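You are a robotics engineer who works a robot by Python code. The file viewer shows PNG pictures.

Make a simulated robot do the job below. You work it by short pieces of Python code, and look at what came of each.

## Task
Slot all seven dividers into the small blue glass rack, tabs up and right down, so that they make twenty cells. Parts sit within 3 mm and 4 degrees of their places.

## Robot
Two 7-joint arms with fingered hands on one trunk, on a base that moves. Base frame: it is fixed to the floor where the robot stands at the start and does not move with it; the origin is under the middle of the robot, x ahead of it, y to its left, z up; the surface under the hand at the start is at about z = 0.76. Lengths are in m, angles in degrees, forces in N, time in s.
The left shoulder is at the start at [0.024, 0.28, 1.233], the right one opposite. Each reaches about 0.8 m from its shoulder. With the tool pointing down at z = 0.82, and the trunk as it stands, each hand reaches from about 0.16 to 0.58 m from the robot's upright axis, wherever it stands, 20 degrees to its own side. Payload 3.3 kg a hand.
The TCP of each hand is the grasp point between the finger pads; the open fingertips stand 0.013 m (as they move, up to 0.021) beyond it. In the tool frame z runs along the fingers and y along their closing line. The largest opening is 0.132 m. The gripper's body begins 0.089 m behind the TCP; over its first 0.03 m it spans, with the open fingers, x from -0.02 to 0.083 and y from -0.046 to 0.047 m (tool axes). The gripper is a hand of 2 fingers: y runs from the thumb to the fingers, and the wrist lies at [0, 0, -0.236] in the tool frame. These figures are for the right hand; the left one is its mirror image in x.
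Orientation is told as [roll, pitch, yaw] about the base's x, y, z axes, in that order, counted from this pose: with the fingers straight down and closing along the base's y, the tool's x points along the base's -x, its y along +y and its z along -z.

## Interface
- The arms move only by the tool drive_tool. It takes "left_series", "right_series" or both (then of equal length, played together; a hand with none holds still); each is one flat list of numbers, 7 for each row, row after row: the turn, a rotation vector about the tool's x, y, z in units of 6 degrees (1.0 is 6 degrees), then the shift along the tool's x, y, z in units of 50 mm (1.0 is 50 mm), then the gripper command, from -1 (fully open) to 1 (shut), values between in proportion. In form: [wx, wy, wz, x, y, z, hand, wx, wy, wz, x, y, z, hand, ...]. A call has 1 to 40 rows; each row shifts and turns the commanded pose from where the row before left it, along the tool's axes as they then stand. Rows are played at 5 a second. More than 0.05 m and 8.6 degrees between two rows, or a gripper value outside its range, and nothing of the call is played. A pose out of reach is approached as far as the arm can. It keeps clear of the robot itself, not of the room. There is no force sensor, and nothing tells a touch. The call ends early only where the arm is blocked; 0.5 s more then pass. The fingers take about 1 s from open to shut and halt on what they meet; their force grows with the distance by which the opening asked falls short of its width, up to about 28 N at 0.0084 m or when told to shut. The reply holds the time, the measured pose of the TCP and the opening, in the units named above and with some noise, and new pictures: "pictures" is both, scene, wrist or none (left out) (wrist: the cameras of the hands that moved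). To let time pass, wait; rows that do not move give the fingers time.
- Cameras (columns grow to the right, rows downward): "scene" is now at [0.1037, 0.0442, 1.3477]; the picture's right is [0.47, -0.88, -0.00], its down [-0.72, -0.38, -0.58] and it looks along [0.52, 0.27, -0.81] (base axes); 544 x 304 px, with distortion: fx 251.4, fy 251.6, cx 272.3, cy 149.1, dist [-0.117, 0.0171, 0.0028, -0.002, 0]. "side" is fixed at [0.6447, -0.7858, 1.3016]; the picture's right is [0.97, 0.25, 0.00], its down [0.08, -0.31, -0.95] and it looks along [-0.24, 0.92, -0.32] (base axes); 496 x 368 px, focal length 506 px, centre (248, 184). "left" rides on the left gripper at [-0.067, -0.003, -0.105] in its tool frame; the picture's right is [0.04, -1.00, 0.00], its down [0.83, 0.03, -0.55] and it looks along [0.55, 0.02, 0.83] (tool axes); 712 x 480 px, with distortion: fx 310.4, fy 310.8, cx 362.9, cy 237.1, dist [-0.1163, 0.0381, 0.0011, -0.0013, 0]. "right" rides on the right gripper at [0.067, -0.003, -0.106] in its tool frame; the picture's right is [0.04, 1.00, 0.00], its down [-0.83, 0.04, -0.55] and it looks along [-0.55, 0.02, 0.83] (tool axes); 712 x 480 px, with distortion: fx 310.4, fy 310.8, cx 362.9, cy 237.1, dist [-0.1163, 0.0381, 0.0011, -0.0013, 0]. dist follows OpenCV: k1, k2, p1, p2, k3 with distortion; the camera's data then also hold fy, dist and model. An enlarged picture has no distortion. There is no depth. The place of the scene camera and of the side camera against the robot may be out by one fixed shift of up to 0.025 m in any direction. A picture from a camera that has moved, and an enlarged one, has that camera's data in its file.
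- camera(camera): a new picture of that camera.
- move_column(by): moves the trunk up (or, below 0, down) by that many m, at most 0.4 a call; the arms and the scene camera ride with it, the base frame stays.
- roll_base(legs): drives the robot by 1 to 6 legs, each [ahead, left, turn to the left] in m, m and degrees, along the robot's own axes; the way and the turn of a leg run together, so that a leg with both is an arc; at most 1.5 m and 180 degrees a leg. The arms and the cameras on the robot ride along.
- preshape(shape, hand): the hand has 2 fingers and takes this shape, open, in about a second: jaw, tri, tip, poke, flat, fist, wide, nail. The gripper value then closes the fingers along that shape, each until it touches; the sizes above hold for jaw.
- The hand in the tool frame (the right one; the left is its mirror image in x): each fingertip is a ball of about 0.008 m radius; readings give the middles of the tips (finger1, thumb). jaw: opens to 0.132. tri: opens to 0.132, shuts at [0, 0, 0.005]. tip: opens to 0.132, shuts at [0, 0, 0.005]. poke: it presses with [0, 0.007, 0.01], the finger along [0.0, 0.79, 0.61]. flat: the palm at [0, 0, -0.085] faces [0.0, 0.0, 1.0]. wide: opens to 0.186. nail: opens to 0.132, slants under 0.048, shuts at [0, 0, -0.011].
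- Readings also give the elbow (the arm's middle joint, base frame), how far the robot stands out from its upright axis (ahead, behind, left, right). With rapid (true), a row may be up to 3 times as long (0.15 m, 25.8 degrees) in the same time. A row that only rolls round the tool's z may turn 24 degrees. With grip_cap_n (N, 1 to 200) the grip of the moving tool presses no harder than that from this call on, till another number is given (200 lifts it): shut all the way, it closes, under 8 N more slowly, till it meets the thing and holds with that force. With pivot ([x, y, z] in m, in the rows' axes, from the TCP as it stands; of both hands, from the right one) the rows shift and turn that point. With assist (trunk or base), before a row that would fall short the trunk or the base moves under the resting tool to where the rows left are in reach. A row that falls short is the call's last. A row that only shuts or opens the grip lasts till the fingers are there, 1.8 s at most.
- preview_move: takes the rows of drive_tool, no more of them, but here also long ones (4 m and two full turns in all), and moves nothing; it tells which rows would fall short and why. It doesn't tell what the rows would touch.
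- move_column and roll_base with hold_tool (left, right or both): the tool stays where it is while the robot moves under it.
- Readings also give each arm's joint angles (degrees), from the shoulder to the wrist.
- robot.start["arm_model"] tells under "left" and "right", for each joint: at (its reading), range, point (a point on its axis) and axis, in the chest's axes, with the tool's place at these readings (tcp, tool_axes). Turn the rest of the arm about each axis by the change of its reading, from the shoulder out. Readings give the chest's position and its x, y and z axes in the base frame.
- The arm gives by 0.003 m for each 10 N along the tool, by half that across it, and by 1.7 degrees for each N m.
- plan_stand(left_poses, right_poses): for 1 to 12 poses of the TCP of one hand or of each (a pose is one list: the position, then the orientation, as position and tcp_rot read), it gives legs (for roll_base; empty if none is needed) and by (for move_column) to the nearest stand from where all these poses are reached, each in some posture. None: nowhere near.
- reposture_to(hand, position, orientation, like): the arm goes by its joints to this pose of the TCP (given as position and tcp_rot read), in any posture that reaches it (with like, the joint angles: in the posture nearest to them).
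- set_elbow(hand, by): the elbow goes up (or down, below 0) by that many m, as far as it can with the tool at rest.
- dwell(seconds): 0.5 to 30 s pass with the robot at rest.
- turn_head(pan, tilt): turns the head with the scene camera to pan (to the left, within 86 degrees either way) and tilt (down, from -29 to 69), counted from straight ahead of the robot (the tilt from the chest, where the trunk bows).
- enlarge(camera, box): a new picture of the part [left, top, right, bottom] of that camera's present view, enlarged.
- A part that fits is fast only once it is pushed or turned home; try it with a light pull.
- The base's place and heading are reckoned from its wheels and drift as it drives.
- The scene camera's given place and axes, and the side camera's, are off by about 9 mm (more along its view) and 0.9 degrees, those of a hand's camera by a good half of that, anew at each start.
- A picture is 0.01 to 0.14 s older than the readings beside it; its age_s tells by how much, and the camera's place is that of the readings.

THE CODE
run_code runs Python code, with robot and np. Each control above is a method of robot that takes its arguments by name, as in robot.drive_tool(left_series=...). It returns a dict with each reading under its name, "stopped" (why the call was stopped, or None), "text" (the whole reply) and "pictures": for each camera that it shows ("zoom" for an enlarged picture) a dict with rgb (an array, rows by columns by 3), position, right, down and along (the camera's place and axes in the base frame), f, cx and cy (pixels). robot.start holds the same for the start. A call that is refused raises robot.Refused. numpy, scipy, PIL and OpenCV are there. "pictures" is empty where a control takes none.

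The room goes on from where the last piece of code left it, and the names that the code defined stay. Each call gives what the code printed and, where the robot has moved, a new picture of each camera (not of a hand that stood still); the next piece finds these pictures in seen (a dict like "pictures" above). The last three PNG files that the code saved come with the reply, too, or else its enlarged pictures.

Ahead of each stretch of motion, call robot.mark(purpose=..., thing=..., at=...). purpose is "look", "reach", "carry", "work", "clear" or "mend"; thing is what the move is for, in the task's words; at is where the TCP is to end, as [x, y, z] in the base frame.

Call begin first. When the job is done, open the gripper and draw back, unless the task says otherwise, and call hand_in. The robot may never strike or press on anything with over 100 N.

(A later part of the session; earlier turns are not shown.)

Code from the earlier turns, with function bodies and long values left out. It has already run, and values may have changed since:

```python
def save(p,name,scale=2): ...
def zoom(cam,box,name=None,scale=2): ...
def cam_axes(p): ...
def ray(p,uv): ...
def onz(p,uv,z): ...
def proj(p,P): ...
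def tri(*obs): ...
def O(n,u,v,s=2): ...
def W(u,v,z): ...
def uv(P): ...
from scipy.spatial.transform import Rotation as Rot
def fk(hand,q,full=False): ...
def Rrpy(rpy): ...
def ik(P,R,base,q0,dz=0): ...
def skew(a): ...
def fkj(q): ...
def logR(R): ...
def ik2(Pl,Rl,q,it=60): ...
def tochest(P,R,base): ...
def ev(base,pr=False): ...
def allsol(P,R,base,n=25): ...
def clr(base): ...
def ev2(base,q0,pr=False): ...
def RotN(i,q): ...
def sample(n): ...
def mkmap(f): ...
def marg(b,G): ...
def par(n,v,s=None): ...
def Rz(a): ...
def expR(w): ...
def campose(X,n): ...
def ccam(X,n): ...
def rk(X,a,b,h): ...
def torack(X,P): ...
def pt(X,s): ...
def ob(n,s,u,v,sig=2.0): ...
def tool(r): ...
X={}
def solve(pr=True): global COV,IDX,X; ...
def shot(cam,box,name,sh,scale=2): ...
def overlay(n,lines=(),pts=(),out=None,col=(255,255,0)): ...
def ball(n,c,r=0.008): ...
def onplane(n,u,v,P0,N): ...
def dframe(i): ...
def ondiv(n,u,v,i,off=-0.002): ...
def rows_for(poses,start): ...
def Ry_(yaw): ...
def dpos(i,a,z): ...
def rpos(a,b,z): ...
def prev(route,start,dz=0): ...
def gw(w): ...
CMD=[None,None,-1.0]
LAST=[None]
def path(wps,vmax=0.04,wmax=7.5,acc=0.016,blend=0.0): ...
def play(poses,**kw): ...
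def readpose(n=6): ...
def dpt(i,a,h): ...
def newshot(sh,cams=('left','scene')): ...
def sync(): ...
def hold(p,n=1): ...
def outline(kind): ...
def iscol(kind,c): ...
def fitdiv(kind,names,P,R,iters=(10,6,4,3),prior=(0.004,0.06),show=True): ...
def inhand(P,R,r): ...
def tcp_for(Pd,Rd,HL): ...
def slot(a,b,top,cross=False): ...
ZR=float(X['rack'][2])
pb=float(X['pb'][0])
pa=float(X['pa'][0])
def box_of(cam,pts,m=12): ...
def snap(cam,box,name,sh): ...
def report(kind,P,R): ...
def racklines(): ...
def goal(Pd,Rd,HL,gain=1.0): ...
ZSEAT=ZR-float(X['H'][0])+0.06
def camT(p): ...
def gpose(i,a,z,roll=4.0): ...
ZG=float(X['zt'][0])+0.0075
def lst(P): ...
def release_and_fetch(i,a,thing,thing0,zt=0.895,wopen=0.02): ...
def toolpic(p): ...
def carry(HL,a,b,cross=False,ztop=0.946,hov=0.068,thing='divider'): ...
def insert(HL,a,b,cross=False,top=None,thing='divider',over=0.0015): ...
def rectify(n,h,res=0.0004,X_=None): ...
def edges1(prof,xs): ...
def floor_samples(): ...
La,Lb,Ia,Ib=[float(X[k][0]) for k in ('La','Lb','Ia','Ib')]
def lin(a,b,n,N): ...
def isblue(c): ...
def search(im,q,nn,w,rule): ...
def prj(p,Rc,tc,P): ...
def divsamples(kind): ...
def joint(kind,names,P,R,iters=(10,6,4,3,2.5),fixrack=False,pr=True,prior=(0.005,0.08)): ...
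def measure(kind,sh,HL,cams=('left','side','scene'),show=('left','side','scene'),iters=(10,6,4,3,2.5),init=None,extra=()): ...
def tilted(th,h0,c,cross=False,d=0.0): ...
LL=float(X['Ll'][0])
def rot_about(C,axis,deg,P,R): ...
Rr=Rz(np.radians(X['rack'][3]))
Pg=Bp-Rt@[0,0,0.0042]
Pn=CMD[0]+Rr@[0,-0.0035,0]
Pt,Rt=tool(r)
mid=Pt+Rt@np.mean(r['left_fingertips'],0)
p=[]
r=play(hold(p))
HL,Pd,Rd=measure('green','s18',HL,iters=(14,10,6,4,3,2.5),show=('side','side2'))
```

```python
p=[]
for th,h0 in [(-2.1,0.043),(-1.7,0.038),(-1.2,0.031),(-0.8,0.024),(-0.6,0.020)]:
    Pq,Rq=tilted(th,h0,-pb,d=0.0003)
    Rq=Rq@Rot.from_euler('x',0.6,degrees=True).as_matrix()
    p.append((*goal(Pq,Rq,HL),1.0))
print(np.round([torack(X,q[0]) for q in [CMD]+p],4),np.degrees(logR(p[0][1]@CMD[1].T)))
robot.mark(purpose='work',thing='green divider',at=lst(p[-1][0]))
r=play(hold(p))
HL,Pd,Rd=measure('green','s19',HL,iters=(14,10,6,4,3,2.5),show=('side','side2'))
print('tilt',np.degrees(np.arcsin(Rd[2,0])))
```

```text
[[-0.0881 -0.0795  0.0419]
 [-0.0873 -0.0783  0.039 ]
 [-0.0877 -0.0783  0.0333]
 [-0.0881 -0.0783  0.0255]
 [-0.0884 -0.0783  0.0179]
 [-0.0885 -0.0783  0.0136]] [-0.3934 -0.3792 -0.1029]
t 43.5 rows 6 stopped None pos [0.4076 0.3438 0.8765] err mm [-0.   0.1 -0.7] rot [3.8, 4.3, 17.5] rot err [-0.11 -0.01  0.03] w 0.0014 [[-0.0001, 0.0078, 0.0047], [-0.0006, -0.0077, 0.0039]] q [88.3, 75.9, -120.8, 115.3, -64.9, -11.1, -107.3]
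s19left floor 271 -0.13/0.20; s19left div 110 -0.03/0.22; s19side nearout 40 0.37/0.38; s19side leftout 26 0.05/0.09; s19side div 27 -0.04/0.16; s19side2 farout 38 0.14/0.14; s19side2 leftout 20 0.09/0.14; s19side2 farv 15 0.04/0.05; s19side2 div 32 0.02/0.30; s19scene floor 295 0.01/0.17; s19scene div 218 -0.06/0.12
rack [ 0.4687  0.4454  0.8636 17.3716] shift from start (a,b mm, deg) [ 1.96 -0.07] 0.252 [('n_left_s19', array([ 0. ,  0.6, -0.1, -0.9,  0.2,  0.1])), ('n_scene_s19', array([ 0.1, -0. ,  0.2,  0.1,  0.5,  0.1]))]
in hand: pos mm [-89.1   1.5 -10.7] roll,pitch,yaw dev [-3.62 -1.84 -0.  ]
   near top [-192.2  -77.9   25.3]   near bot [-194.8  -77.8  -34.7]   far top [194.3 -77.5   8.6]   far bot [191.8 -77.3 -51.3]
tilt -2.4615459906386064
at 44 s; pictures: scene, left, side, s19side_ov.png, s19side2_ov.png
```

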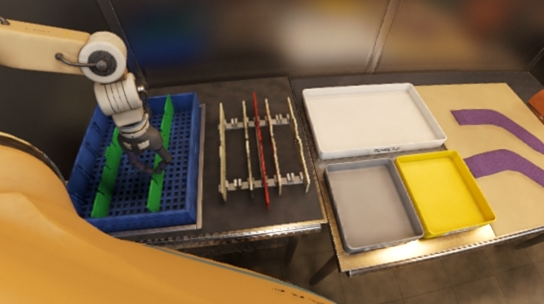

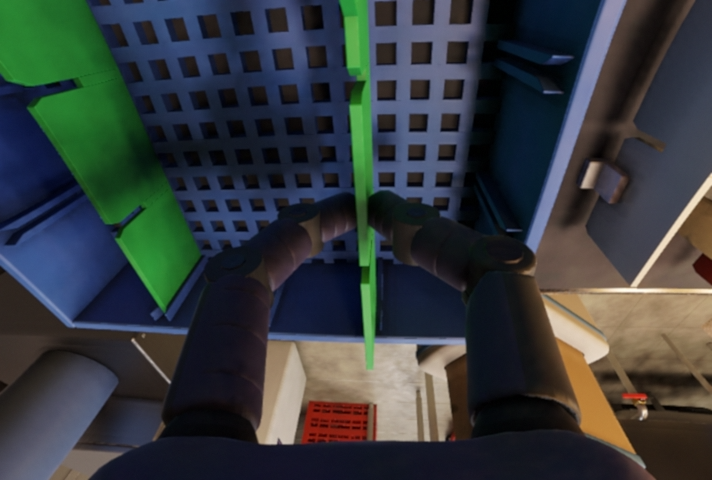

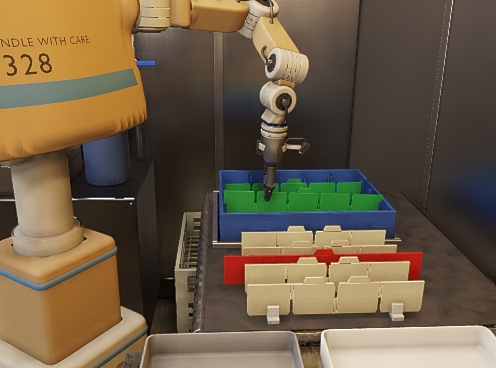

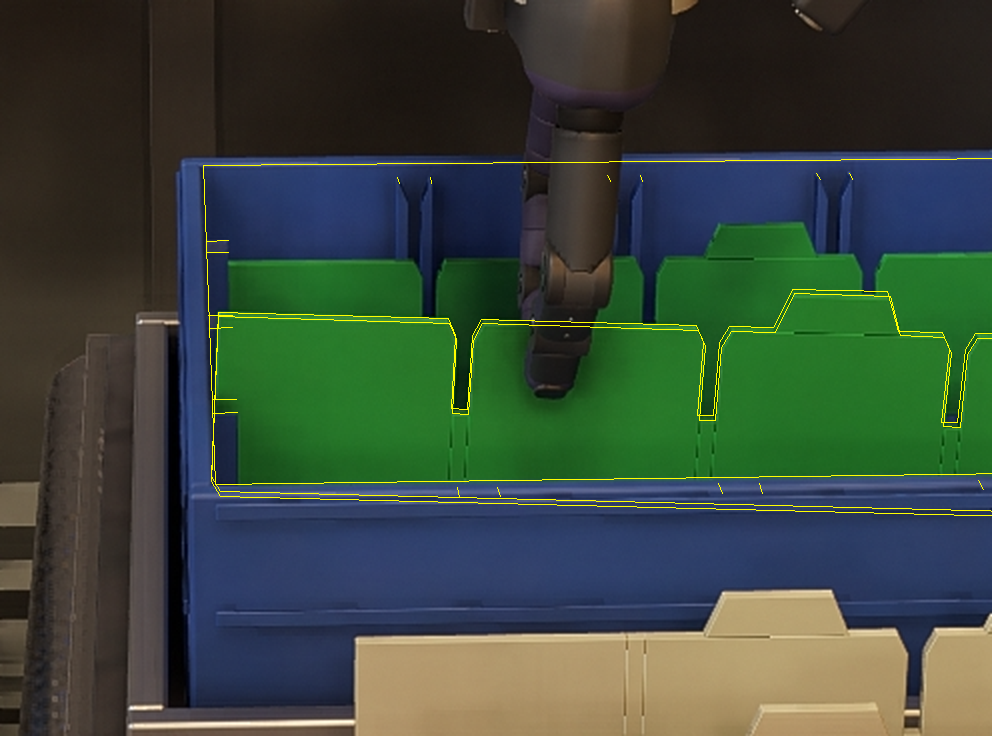

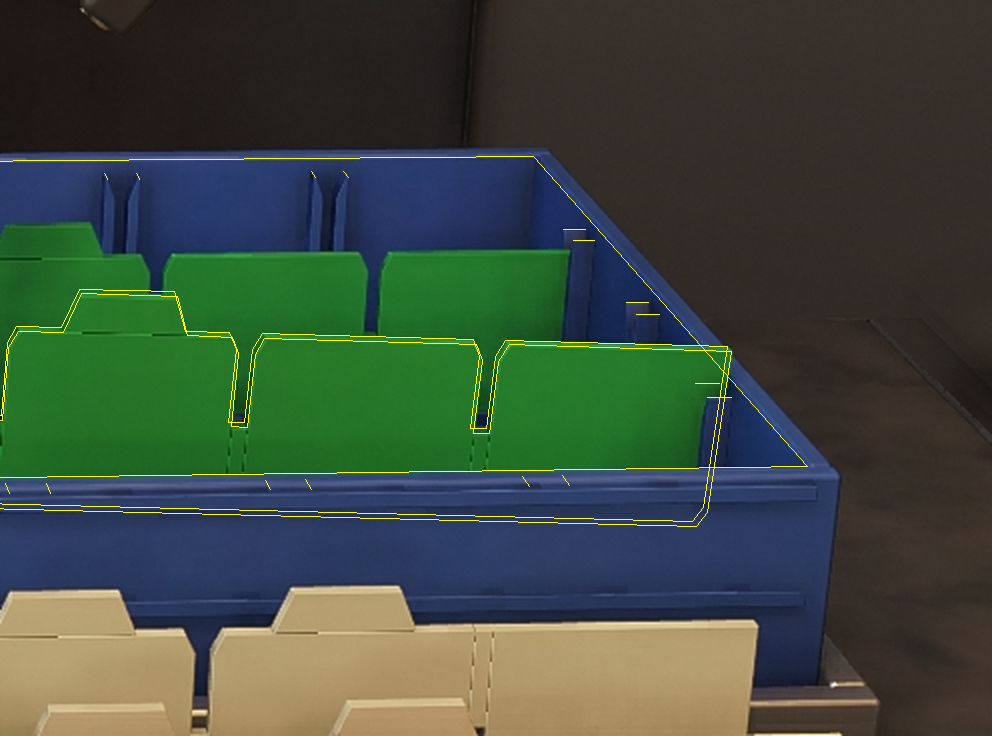

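```python
Pt,Rt=tool(LAST[0]);gl=(Pt+Rt@[0,0,0.0043]-Pd)@Rd;gr=torack(X,Pd+Rd@gl);print(gl,gr)
dz=(ZSEAT-ZR+gl[2])-gr[2]-0.0015;da=gl[0]-gr[0];print(dz,da)
tgt=CMD[0]+Rr@[da,0,dz]
robot.mark(purpose='work',thing='green divider',at=lst(tgt))
r=play(hold(path([(tgt,CMD[1],1.0)],vmax=0.009,acc=0.004)))
HL,Pd,Rd=measure('green','s20',HL,init=slot(0,-pb,ZSEAT),show=('side','side2','scene'))
print('tilt',np.degrees(np.arcsin(Rd[2,0])))
```

```text
[-0.0896 -0.0006 -0.0122] [-0.0889 -0.0784  0.0086]
-0.03305119224271696 -0.0006306037968310391
t 45.0 rows 7 stopped None pos [0.405  0.344  0.8445] err mm [-2.   0.5  0.4] rot [3.9, 4.4, 17.5] rot err [-0.04  0.11  0.02] w 0.0015 [[-0.0001, 0.0078, 0.0047], [-0.0006, -0.0077, 0.0039]] q [82.5, 72.0, -123.7, 109.7, -56.4, -12.4, -109.9]
s20left floor 276 -0.21/0.29; s20side floor 2 0.13/0.99; s20side nearout 40 0.39/0.45; s20side leftout 25 -0.05/0.19; s20side div 71 -0.03/0.33; s20side2 floor 2 -0.76/0.76; s20side2 farout 40 0.13/0.13; s20side2 leftout 20 -0.01/0.19; s20side2 farv 15 0.20/0.20; s20side2 div 45 0.06/0.23; s20scene floor 262 -0.00/0.12; s20scene div 188 -0.02/0.14
rack [ 0.4686  0.4456  0.8636 17.3686] shift from start (a,b mm, deg) [1.97 0.19] 0.249 [('n_left_s20', array([ 0.4,  0.9, -0.4, -1. ,  0.1, -0.2])), ('n_scene_s20', array([-0. , -0. ,  0.1,  0.2,  0. , -0.1]))]
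in hand: pos mm [-89.6   1.5 -14.2] roll,pitch,yaw dev [-3.45 -4.45 -0.07]
   near top [-194.1  -76.8  -11.8]   near bot [-194.   -76.4  -71.8]   far top [192.8 -77.6 -11.5]   far bot [192.8 -77.1 -71.5]
tilt 0.04655465417166052
at 45 s; pictures: scene, left, side, s20side_ov.png, s20side2_ov.png, s20scene_ov.png
```

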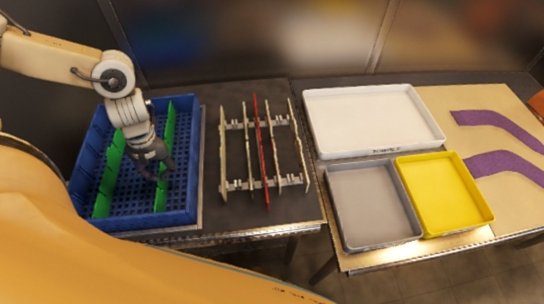

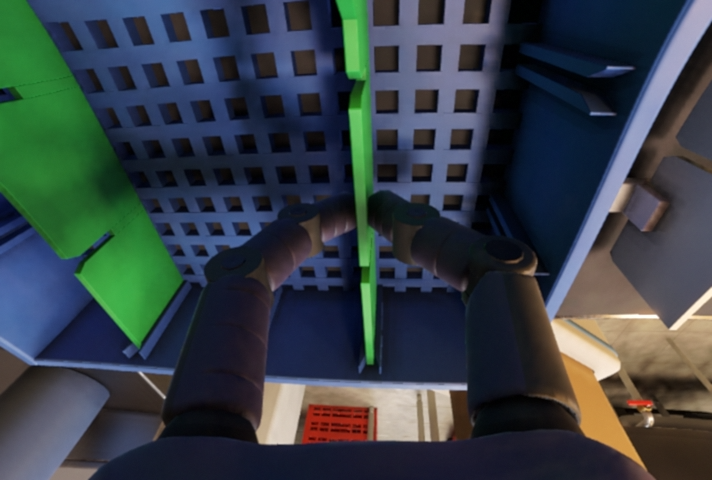

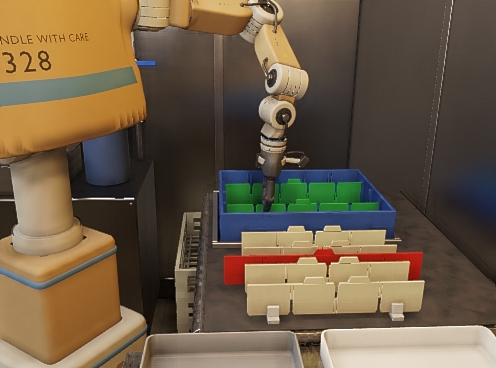

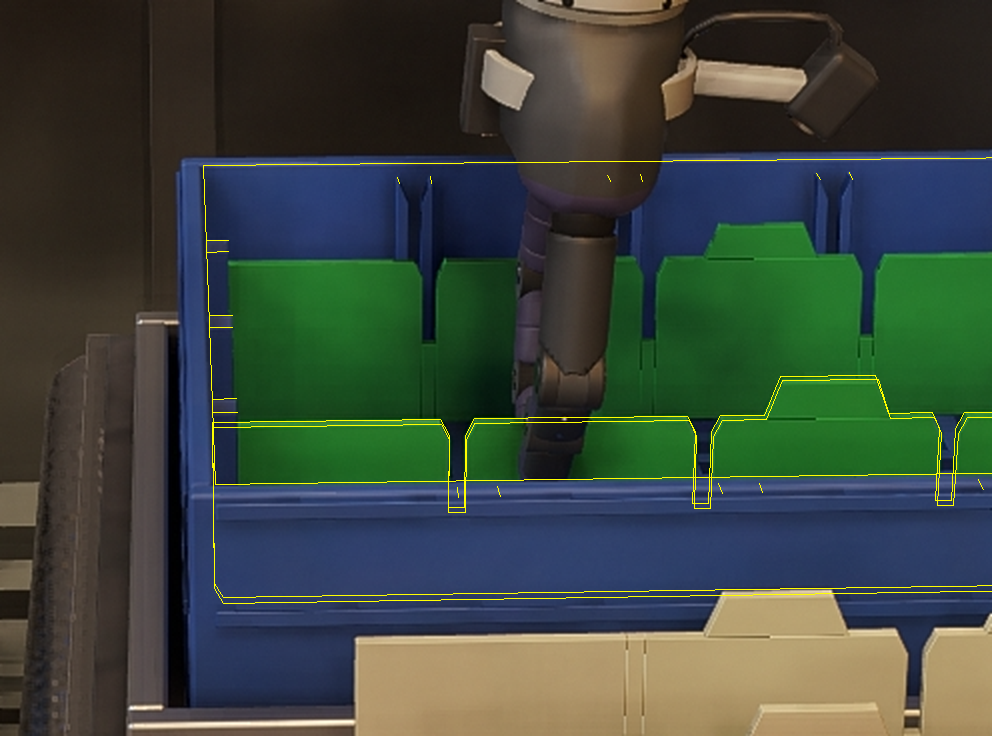

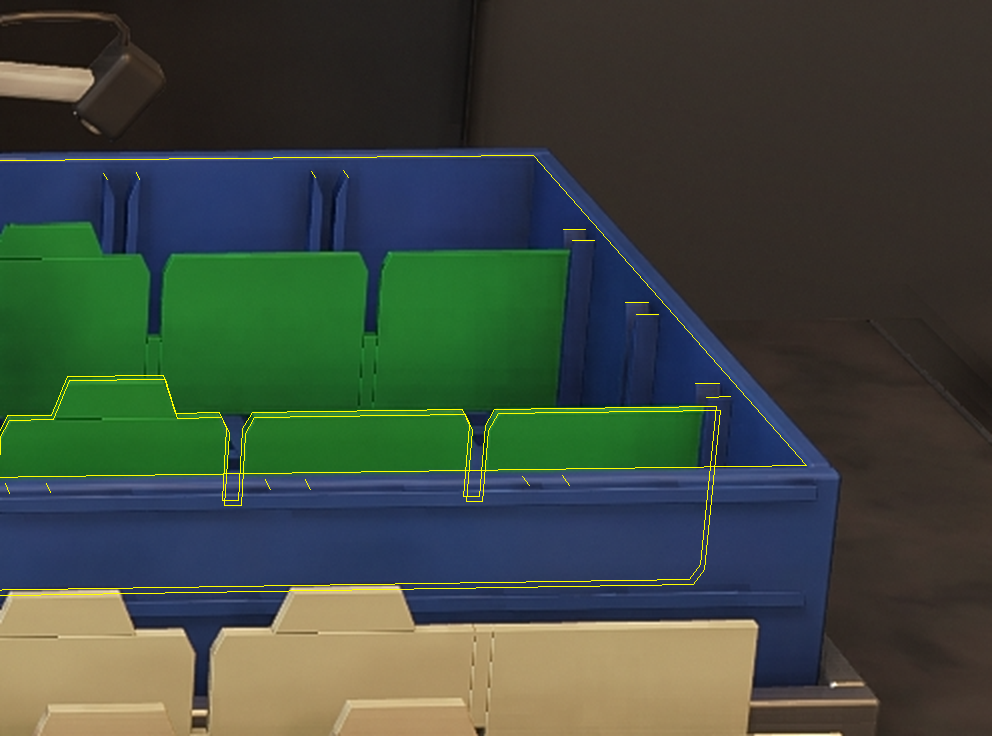

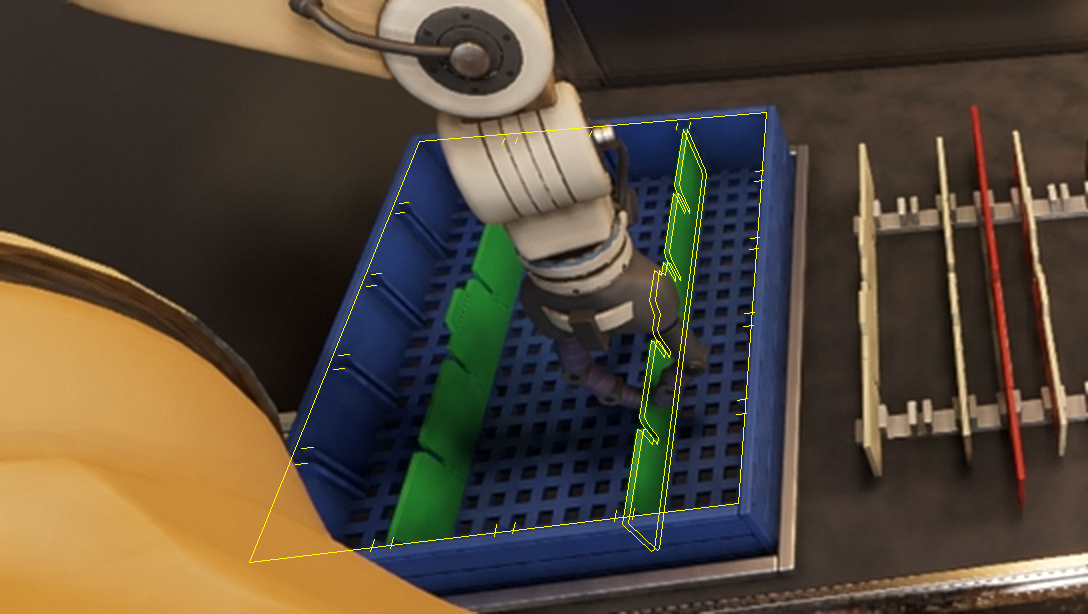

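```python
def HLnom(i,x,roll=4.0):
    Pg,Rg=gpose(i,x,ZG,roll);c,R=dframe(i);return (c-Pg)@Rg,Rg.T@R
def pv(poses):
    print('   ',robot.preview_move(left_series=rows_for([(P,R,0.7) for P,R in poses],CMD[:2]))['text'].split('\n')[0][:170])
up=np.array([0,0,1.])
for i,a in [(0,1.5),(2,.5),(4,-.5),(6,-1.5)]:
    H_=HLnom(i,-0.036);Pg,Rg=gpose(i,-0.036,ZG)
    pv([(CMD[0]+up*.06,CMD[1]),(Pg+up*.045,Rg),(Pg-up*.004,Rg),(Pg+up*.092,Rg),tcp_for(*slot(a*pa,0,0.944,True),H_),tcp_for(*tilted(-2.5,0.06,a*pa,True),H_),tcp_for(*slot(a*pa,0,ZSEAT-0.004,True),H_),tcp_for(*slot(a*pa,0,0.9,True),H_),(gpose(3,0,ZG)[0]+up*.04,Rg)])
```

```text
every row is in reach
    every row is in reach
    every row is in reach
    every row is in reach
at 45 s; pictures: scene, side
```

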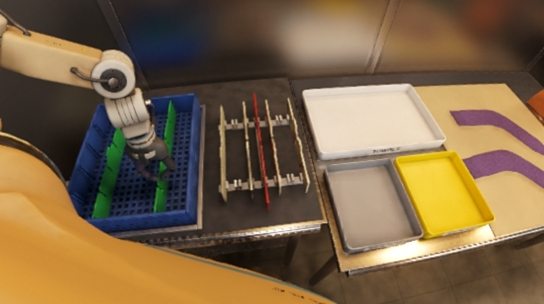

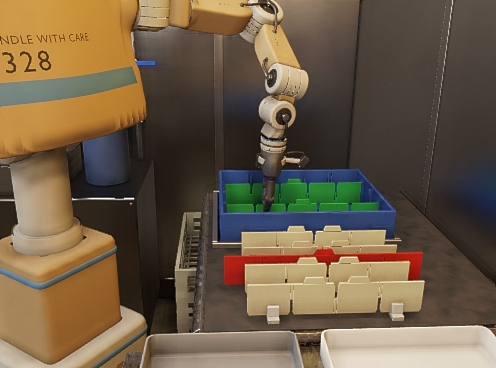

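```python
p=release_and_fetch(0,-0.036,'beige divider','green divider')
print(np.round([torack(X,q[0]) for q in p],3).tolist())
r=play(hold(p))
def centre_err(i,x):
    Pt,Rt=tool(LAST[0]);c,R=dframe(i);return (Pt+Rt@[0,0,0.0042]-c)@R-[x,0,ZG-0.0042-c[2]]
print(centre_err(0,-0.036)*1000)
shot('left',[250,100,500,400],'K','s21')
```

```text
t 46.2 rows 1 stopped None pos [0.4058 0.3444 0.8441] err mm [-1.2  0.9 -0. ] rot [3.8, 4.5, 17.5] rot err [-0.17  0.18  0.03] w 0.0203 [[0.0, 0.0179, 0.0057], [0.0003, -0.0179, 0.0042]] q [82.5, 72.0, -123.7, 109.6, -56.3, -12.4, -109.9]
[[-0.089, -0.079, -0.014], [-0.089, -0.079, 0.001], [-0.089, -0.079, 0.023], [-0.082, -0.102, 0.04], [-0.071, -0.137, 0.043], [-0.06, -0.173, 0.044], [-0.049, -0.208, 0.044], [-0.04, -0.236, 0.037], [-0.039, -0.242, 0.016], [-0.039, -0.242, 0.002], [-0.039, -0.242, -0.004]]
t 48.9 rows 12 stopped None pos [0.5051 0.2008 0.8617] err mm [ 1.1 -2.3  2. ] rot [4.0, 0.0, 17.1] rot err [-0.    0.   -0.06] w 0.0205 [[0.0, 0.0179, 0.0057], [0.0004, -0.0184, 0.0046]] q [85.0, 42.2, -116.7, 93.7, -63.8, -6.1, -93.1]
[ 0.3708 -2.5107  1.9568]
at 49 s; pictures: scene, left, side, K.png
```

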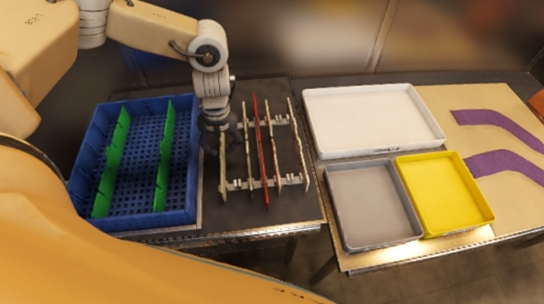

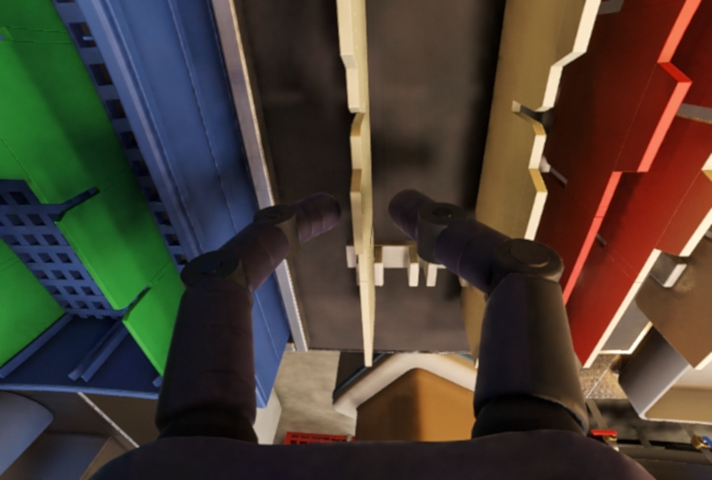

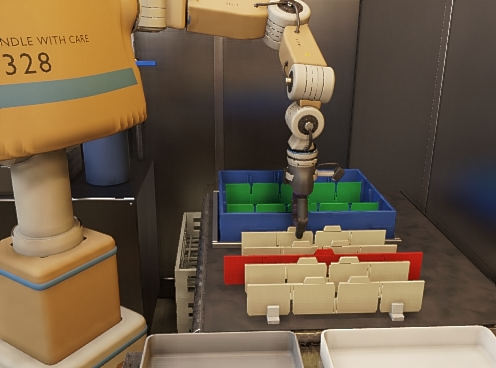

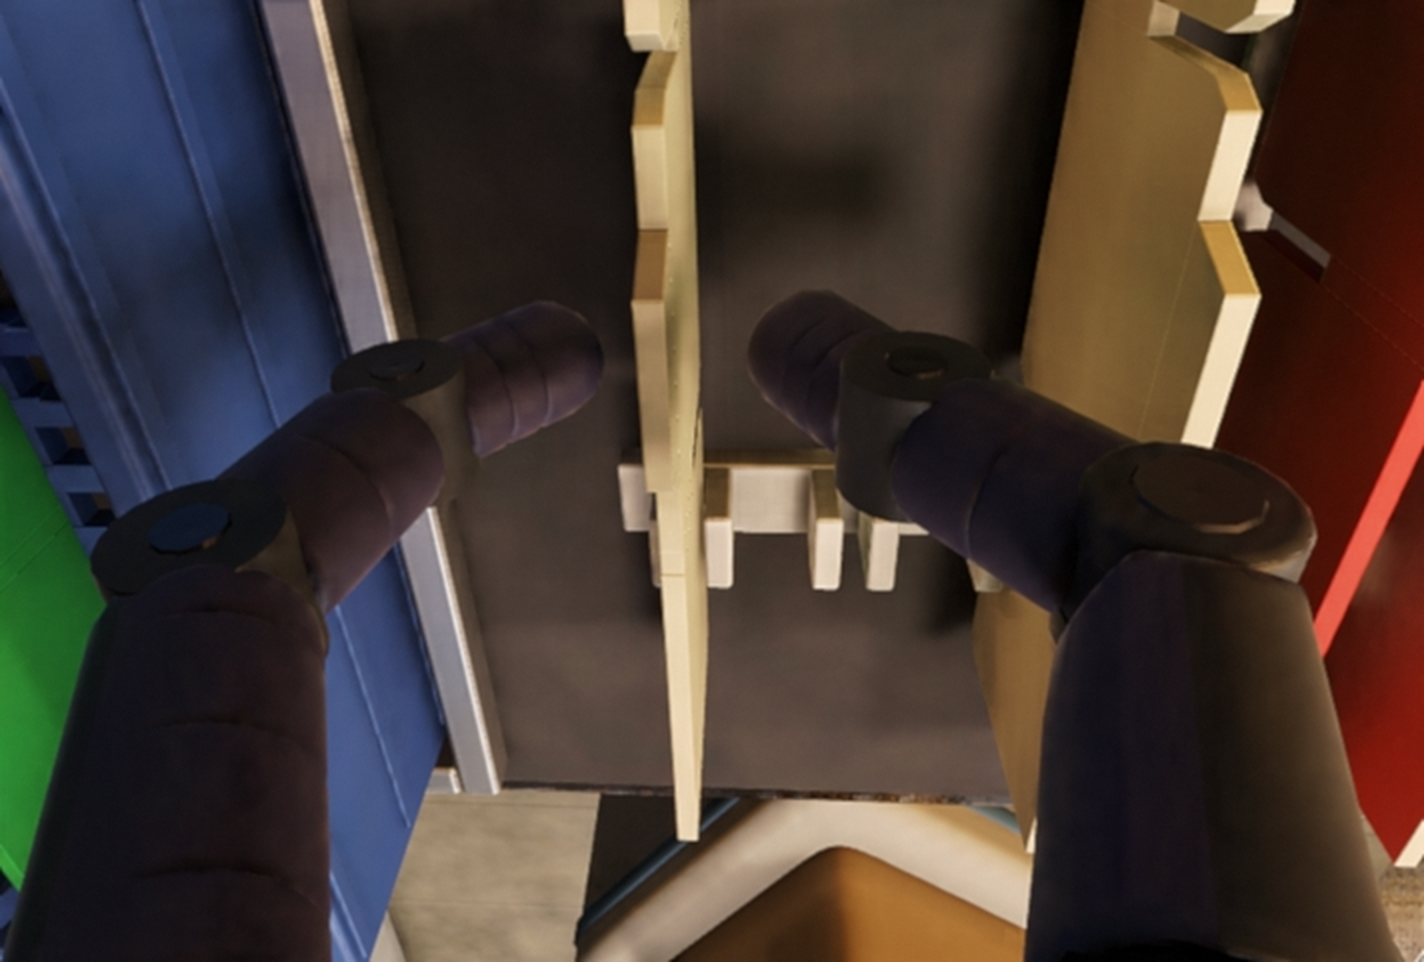

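```python
def close_on(i,x,cap=22):
    e=centre_err(i,x);c,R=dframe(i);Pn=CMD[0]-R@[e[0]*0.5,e[1],0]
    r=play([(Pn,CMD[1],gw(0.015)),(Pn,CMD[1],1.0)],grip_cap_n=cap)
    Pt,Rt=tool(r);print('grip err',centre_err(i,x)*1000);return ((c-Pt)@Rt,Rt.T@R)
HL=close_on(0,-0.036)
robot.mark(purpose='carry',thing='beige divider',at=lst(tcp_for(*slot(1.5*pa,0,ZR+0.062,True),HL)[0]))
r=play(path([(CMD[0]+up*0.028,CMD[1],1.0)],acc=0.007))
snap('left',[250,0,500,480],'s22left','s22');snap('side',[230,205,400,275],'s22side','s22');snap('scene',[180,90,270,215],'s22scene','s22')
Pt,Rt=tool(r);Pd,Rd=fitdiv('beige',['s22left','s22side','s22scene'],Pt+Rt@HL[0],Rt@HL[1]);H2=inhand(Pd,Rd,r)
```

```text
t 50.6 rows 2 stopped None pos [0.502  0.2032 0.8601] err mm [-1.1 -2.2  0.4] rot [4.0, 0.0, 17.1] rot err [-0.    0.   -0.06] w 0.0 [[-0.0006, 0.0067, 0.0052], [0.0011, -0.0066, 0.0038]] q [85.0, 43.0, -116.8, 94.4, -63.7, -6.5, -93.2]
grip err [-1.8831  0.6971  0.3568]
t 51.8 rows 4 stopped None pos [0.5031 0.2026 0.8895] err mm [ 0.  -2.8  1.8] rot [3.9, -0.1, 17.1] rot err [-0.07 -0.13 -0.06] w 0.0 [[-0.0006, 0.0067, 0.0052], [0.0011, -0.0066, 0.0038]] q [88.8, 44.5, -115.3, 98.5, -67.8, -5.0, -90.9]
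   s22left 120 med -0.2 mad 0.41;   s22side 273 med 0.01 mad 0.31;   s22scene 168 med -0.39 mad 0.67;
in hand: pos mm [-35.8   0.2  10.5] roll,pitch,yaw dev [-4.5   4.09 -0.35]
at 52 s; pictures: scene, left, side, s22left_ov.png, s22side_ov.png, s22scene_ov.png
```

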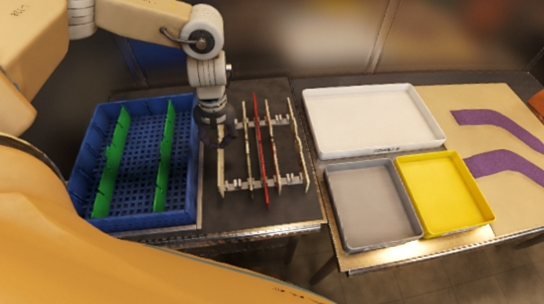

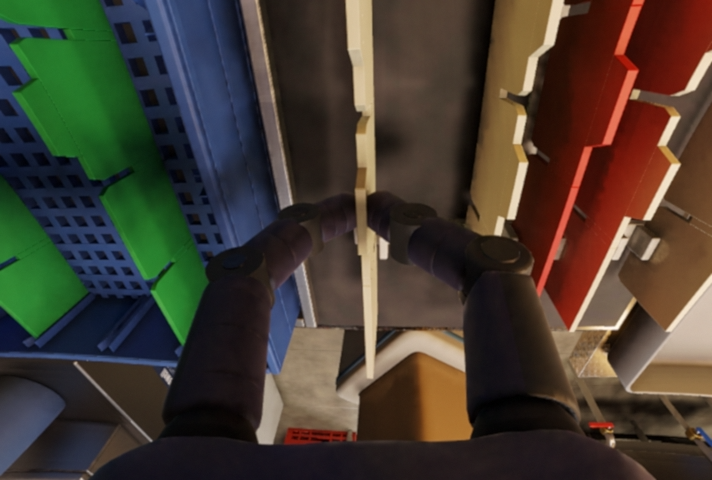

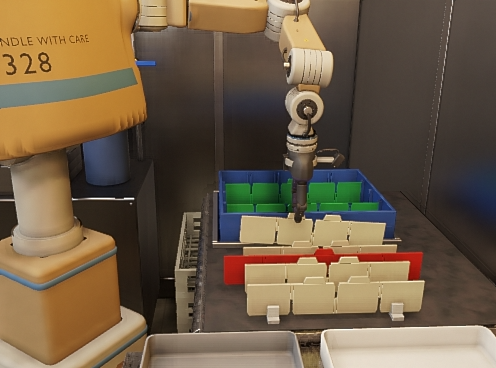

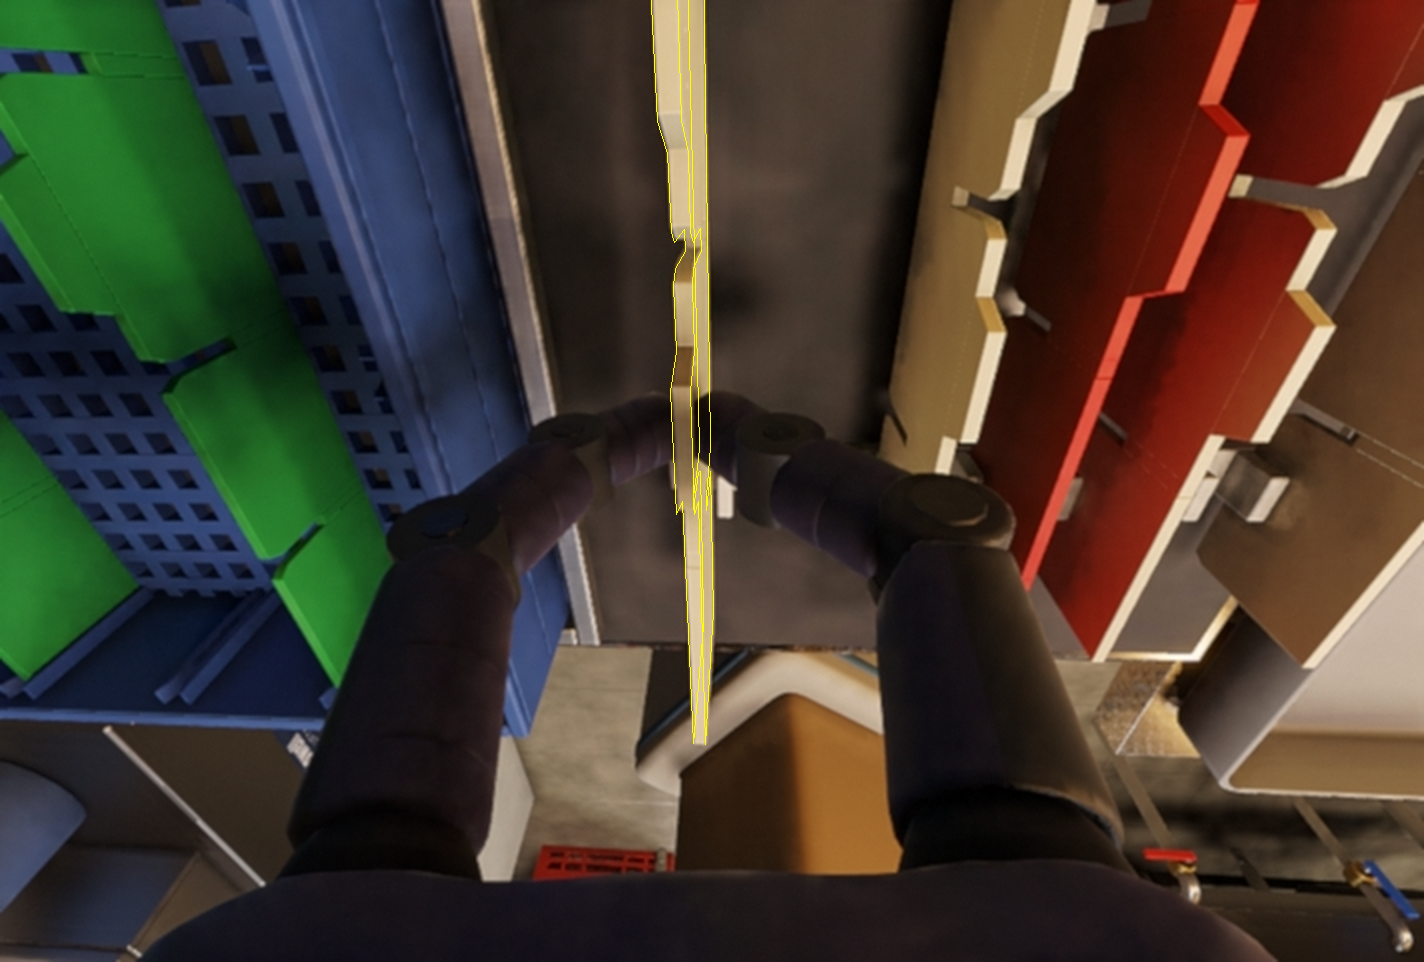

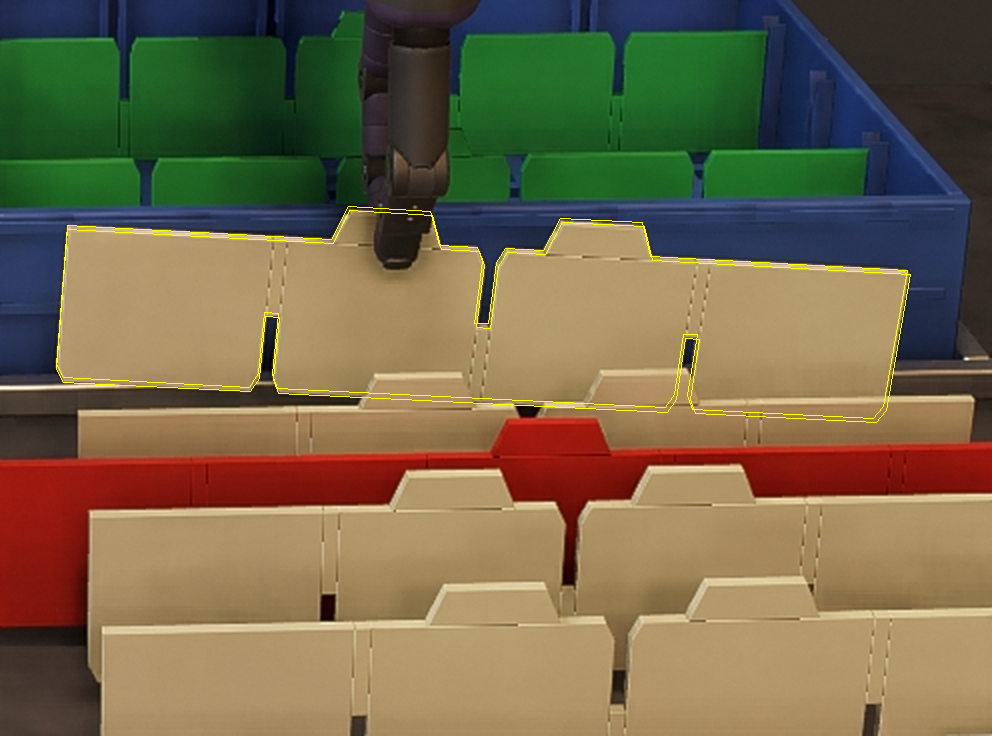

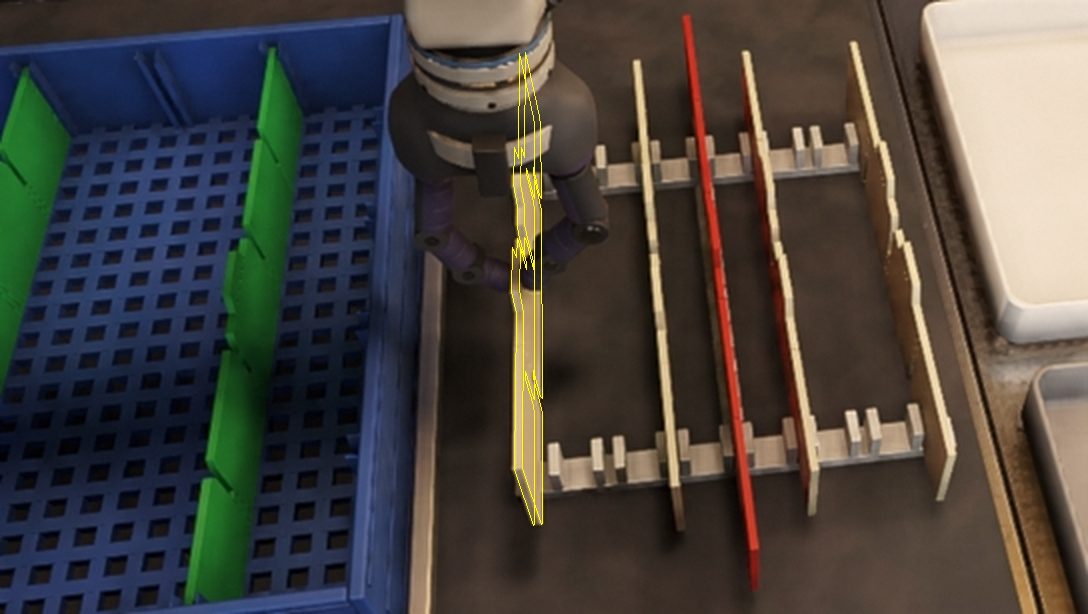

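```python
HL=H2;c,R=dframe(0)
Pq=Pd.copy();Pq[2]=0.946
r=play(hold(path([(*goal(Pq,R,HL),1.0)],acc=0.007)))
def measure_free(kind,sh,HL,show=True):
    Pt,Rt=tool(LAST[0]);P,R=Pt+Rt@HL[0],Rt@HL[1];pts=outline(kind)[0]@R.T+P;names=[]
    for cam in ('left','side','scene'):
        snap(cam,[250,0,500,480] if cam=='left' else box_of(cam,pts),sh+cam,sh);names.append(sh+cam)
    P,R=fitdiv(kind,names,P,R,iters=(16,10,6,4,3),show=False)
    if show:overlay(sh+'side',[np.vstack([F,F[:1]])@R.T+P for F in outline(kind)])
    return inhand(P,R,LAST[0]),P,R
HL,Pd,Rd=measure_free('beige','s23',HL)
```

```text
t 53.6 rows 7 stopped None pos [0.5013 0.2041 0.9532] err mm [-1.3 -0.9  1.1] rot [4.5, -4.2, 17.1] rot err [-0.03 -0.22 -0.31] w 0.0 [[-0.0006, 0.0067, 0.0052], [0.0011, -0.0066, 0.0038]] q [100.1, 45.8, -116.7, 110.2, -74.2, -3.8, -81.3]
   s23left 113 med -0.19 mad 0.29;   s23side 356 med 0.02 mad 0.2;   s23scene 168 med -0.08 mad 0.3;
in hand: pos mm [-35.4   0.3  12.1] roll,pitch,yaw dev [-4.61  5.28 -0.23]
at 54 s; pictures: scene, left, side, s23side_ov.png
```

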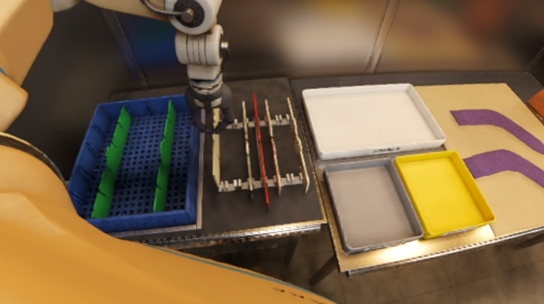

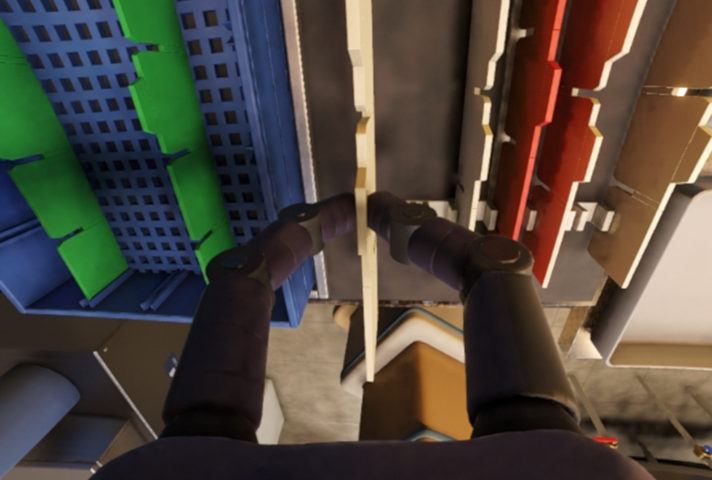

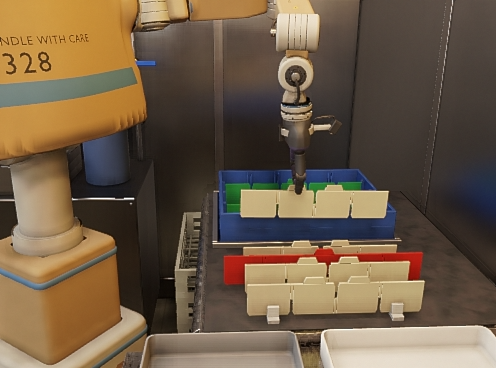

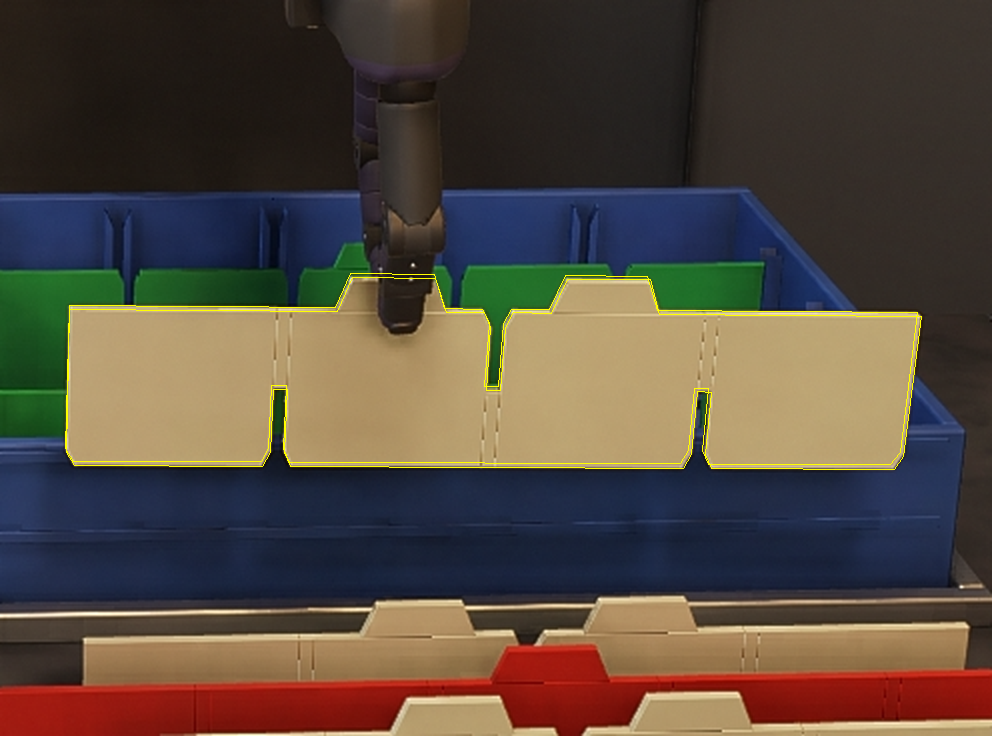

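```python
def carry_to(Pq,Rq,HL,ztop=0.947,lift=False,acc=0.009):
    Ph,Rh=tcp_for(Pq,Rq,HL);Pu=Ph+up*max(0,ztop-Pq[2])
    w=[(Pu,Rh,1.0,(0.03,0.01)),(Ph,Rh,1.0)]
    if lift:w=[(np.r_[CMD[0][:2],Pu[2]+0.002],CMD[1],1.0,(0.012,0.03))]+w
    return path(w,acc=acc,vmax=0.036,wmax=8.0)
p=carry_to(*tilted(0,0.074,1.5*pa,True,d=-0.0015),HL)
print(len(p),robot.preview_move(left_series=rows_for(p,CMD[:2]))['text'][:60])
r=play(hold(p),grip_cap_n=200)
HL,Pd,Rd=measure('beige','s24',HL,iters=(16,10,6,4,3,2.5),show=('left','side2','scene'))
print('tilt',np.degrees(np.arcsin(Rd[2,0])))
```

```text
15 every row is in reach
left fingertips at the last pose, as n
t 57.8 rows 16 stopped None pos [0.5915 0.4445 0.947 ] err mm [-1.1 -0.2  0.8] rot [4.2, -5.1, 107.1] rot err [-0.05 -0.45 -0.32] w 0.0 [[-0.0006, 0.0067, 0.0052], [0.0005, -0.0058, 0.004]] q [93.2, 51.6, -122.7, 40.0, -77.0, 21.4, -64.5]
s24left floor 538 0.07/0.15; s24left div 70 -0.21/0.33; s24side floor 4 -0.47/0.65; s24side nearout 40 0.17/0.27; s24side leftout 30 -0.01/0.13; s24side2 floor 1 -0.09/0.09; s24side2 farout 36 0.15/0.20; s24side2 leftout 13 -0.05/0.11; s24side2 farv 15 0.28/0.28; s24side2 div 186 -0.01/0.07; s24scene floor 482 0.02/0.14; s24scene div 288 -0.03/0.23
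rack [ 0.4685  0.4456  0.8636 17.4384] shift from start (a,b mm, deg) [1.85 0.28] 0.319 [('n_left_s24', array([ 0.1,  0.7,  0.1, -1.3,  0.4, -0.3])), ('n_scene_s24', array([-0.1,  0. ,  0.3, -0.1,  0.1,  0.1]))]
in hand: pos mm [-35.3   0.4  11.6] roll,pitch,yaw dev [-4.51  6.53 -0.09]
   near top [ 115.4 -156.4   78.9]   near bot [ 115.8 -157.9   18.9]   far top [116.6 152.8  71.2]   far bot [116.9 151.3  11.2]
tilt -1.430638614342528
at 58 s; pictures: scene, left, side, s24left_ov.png, s24side2_ov.png, s24scene_ov.png
```

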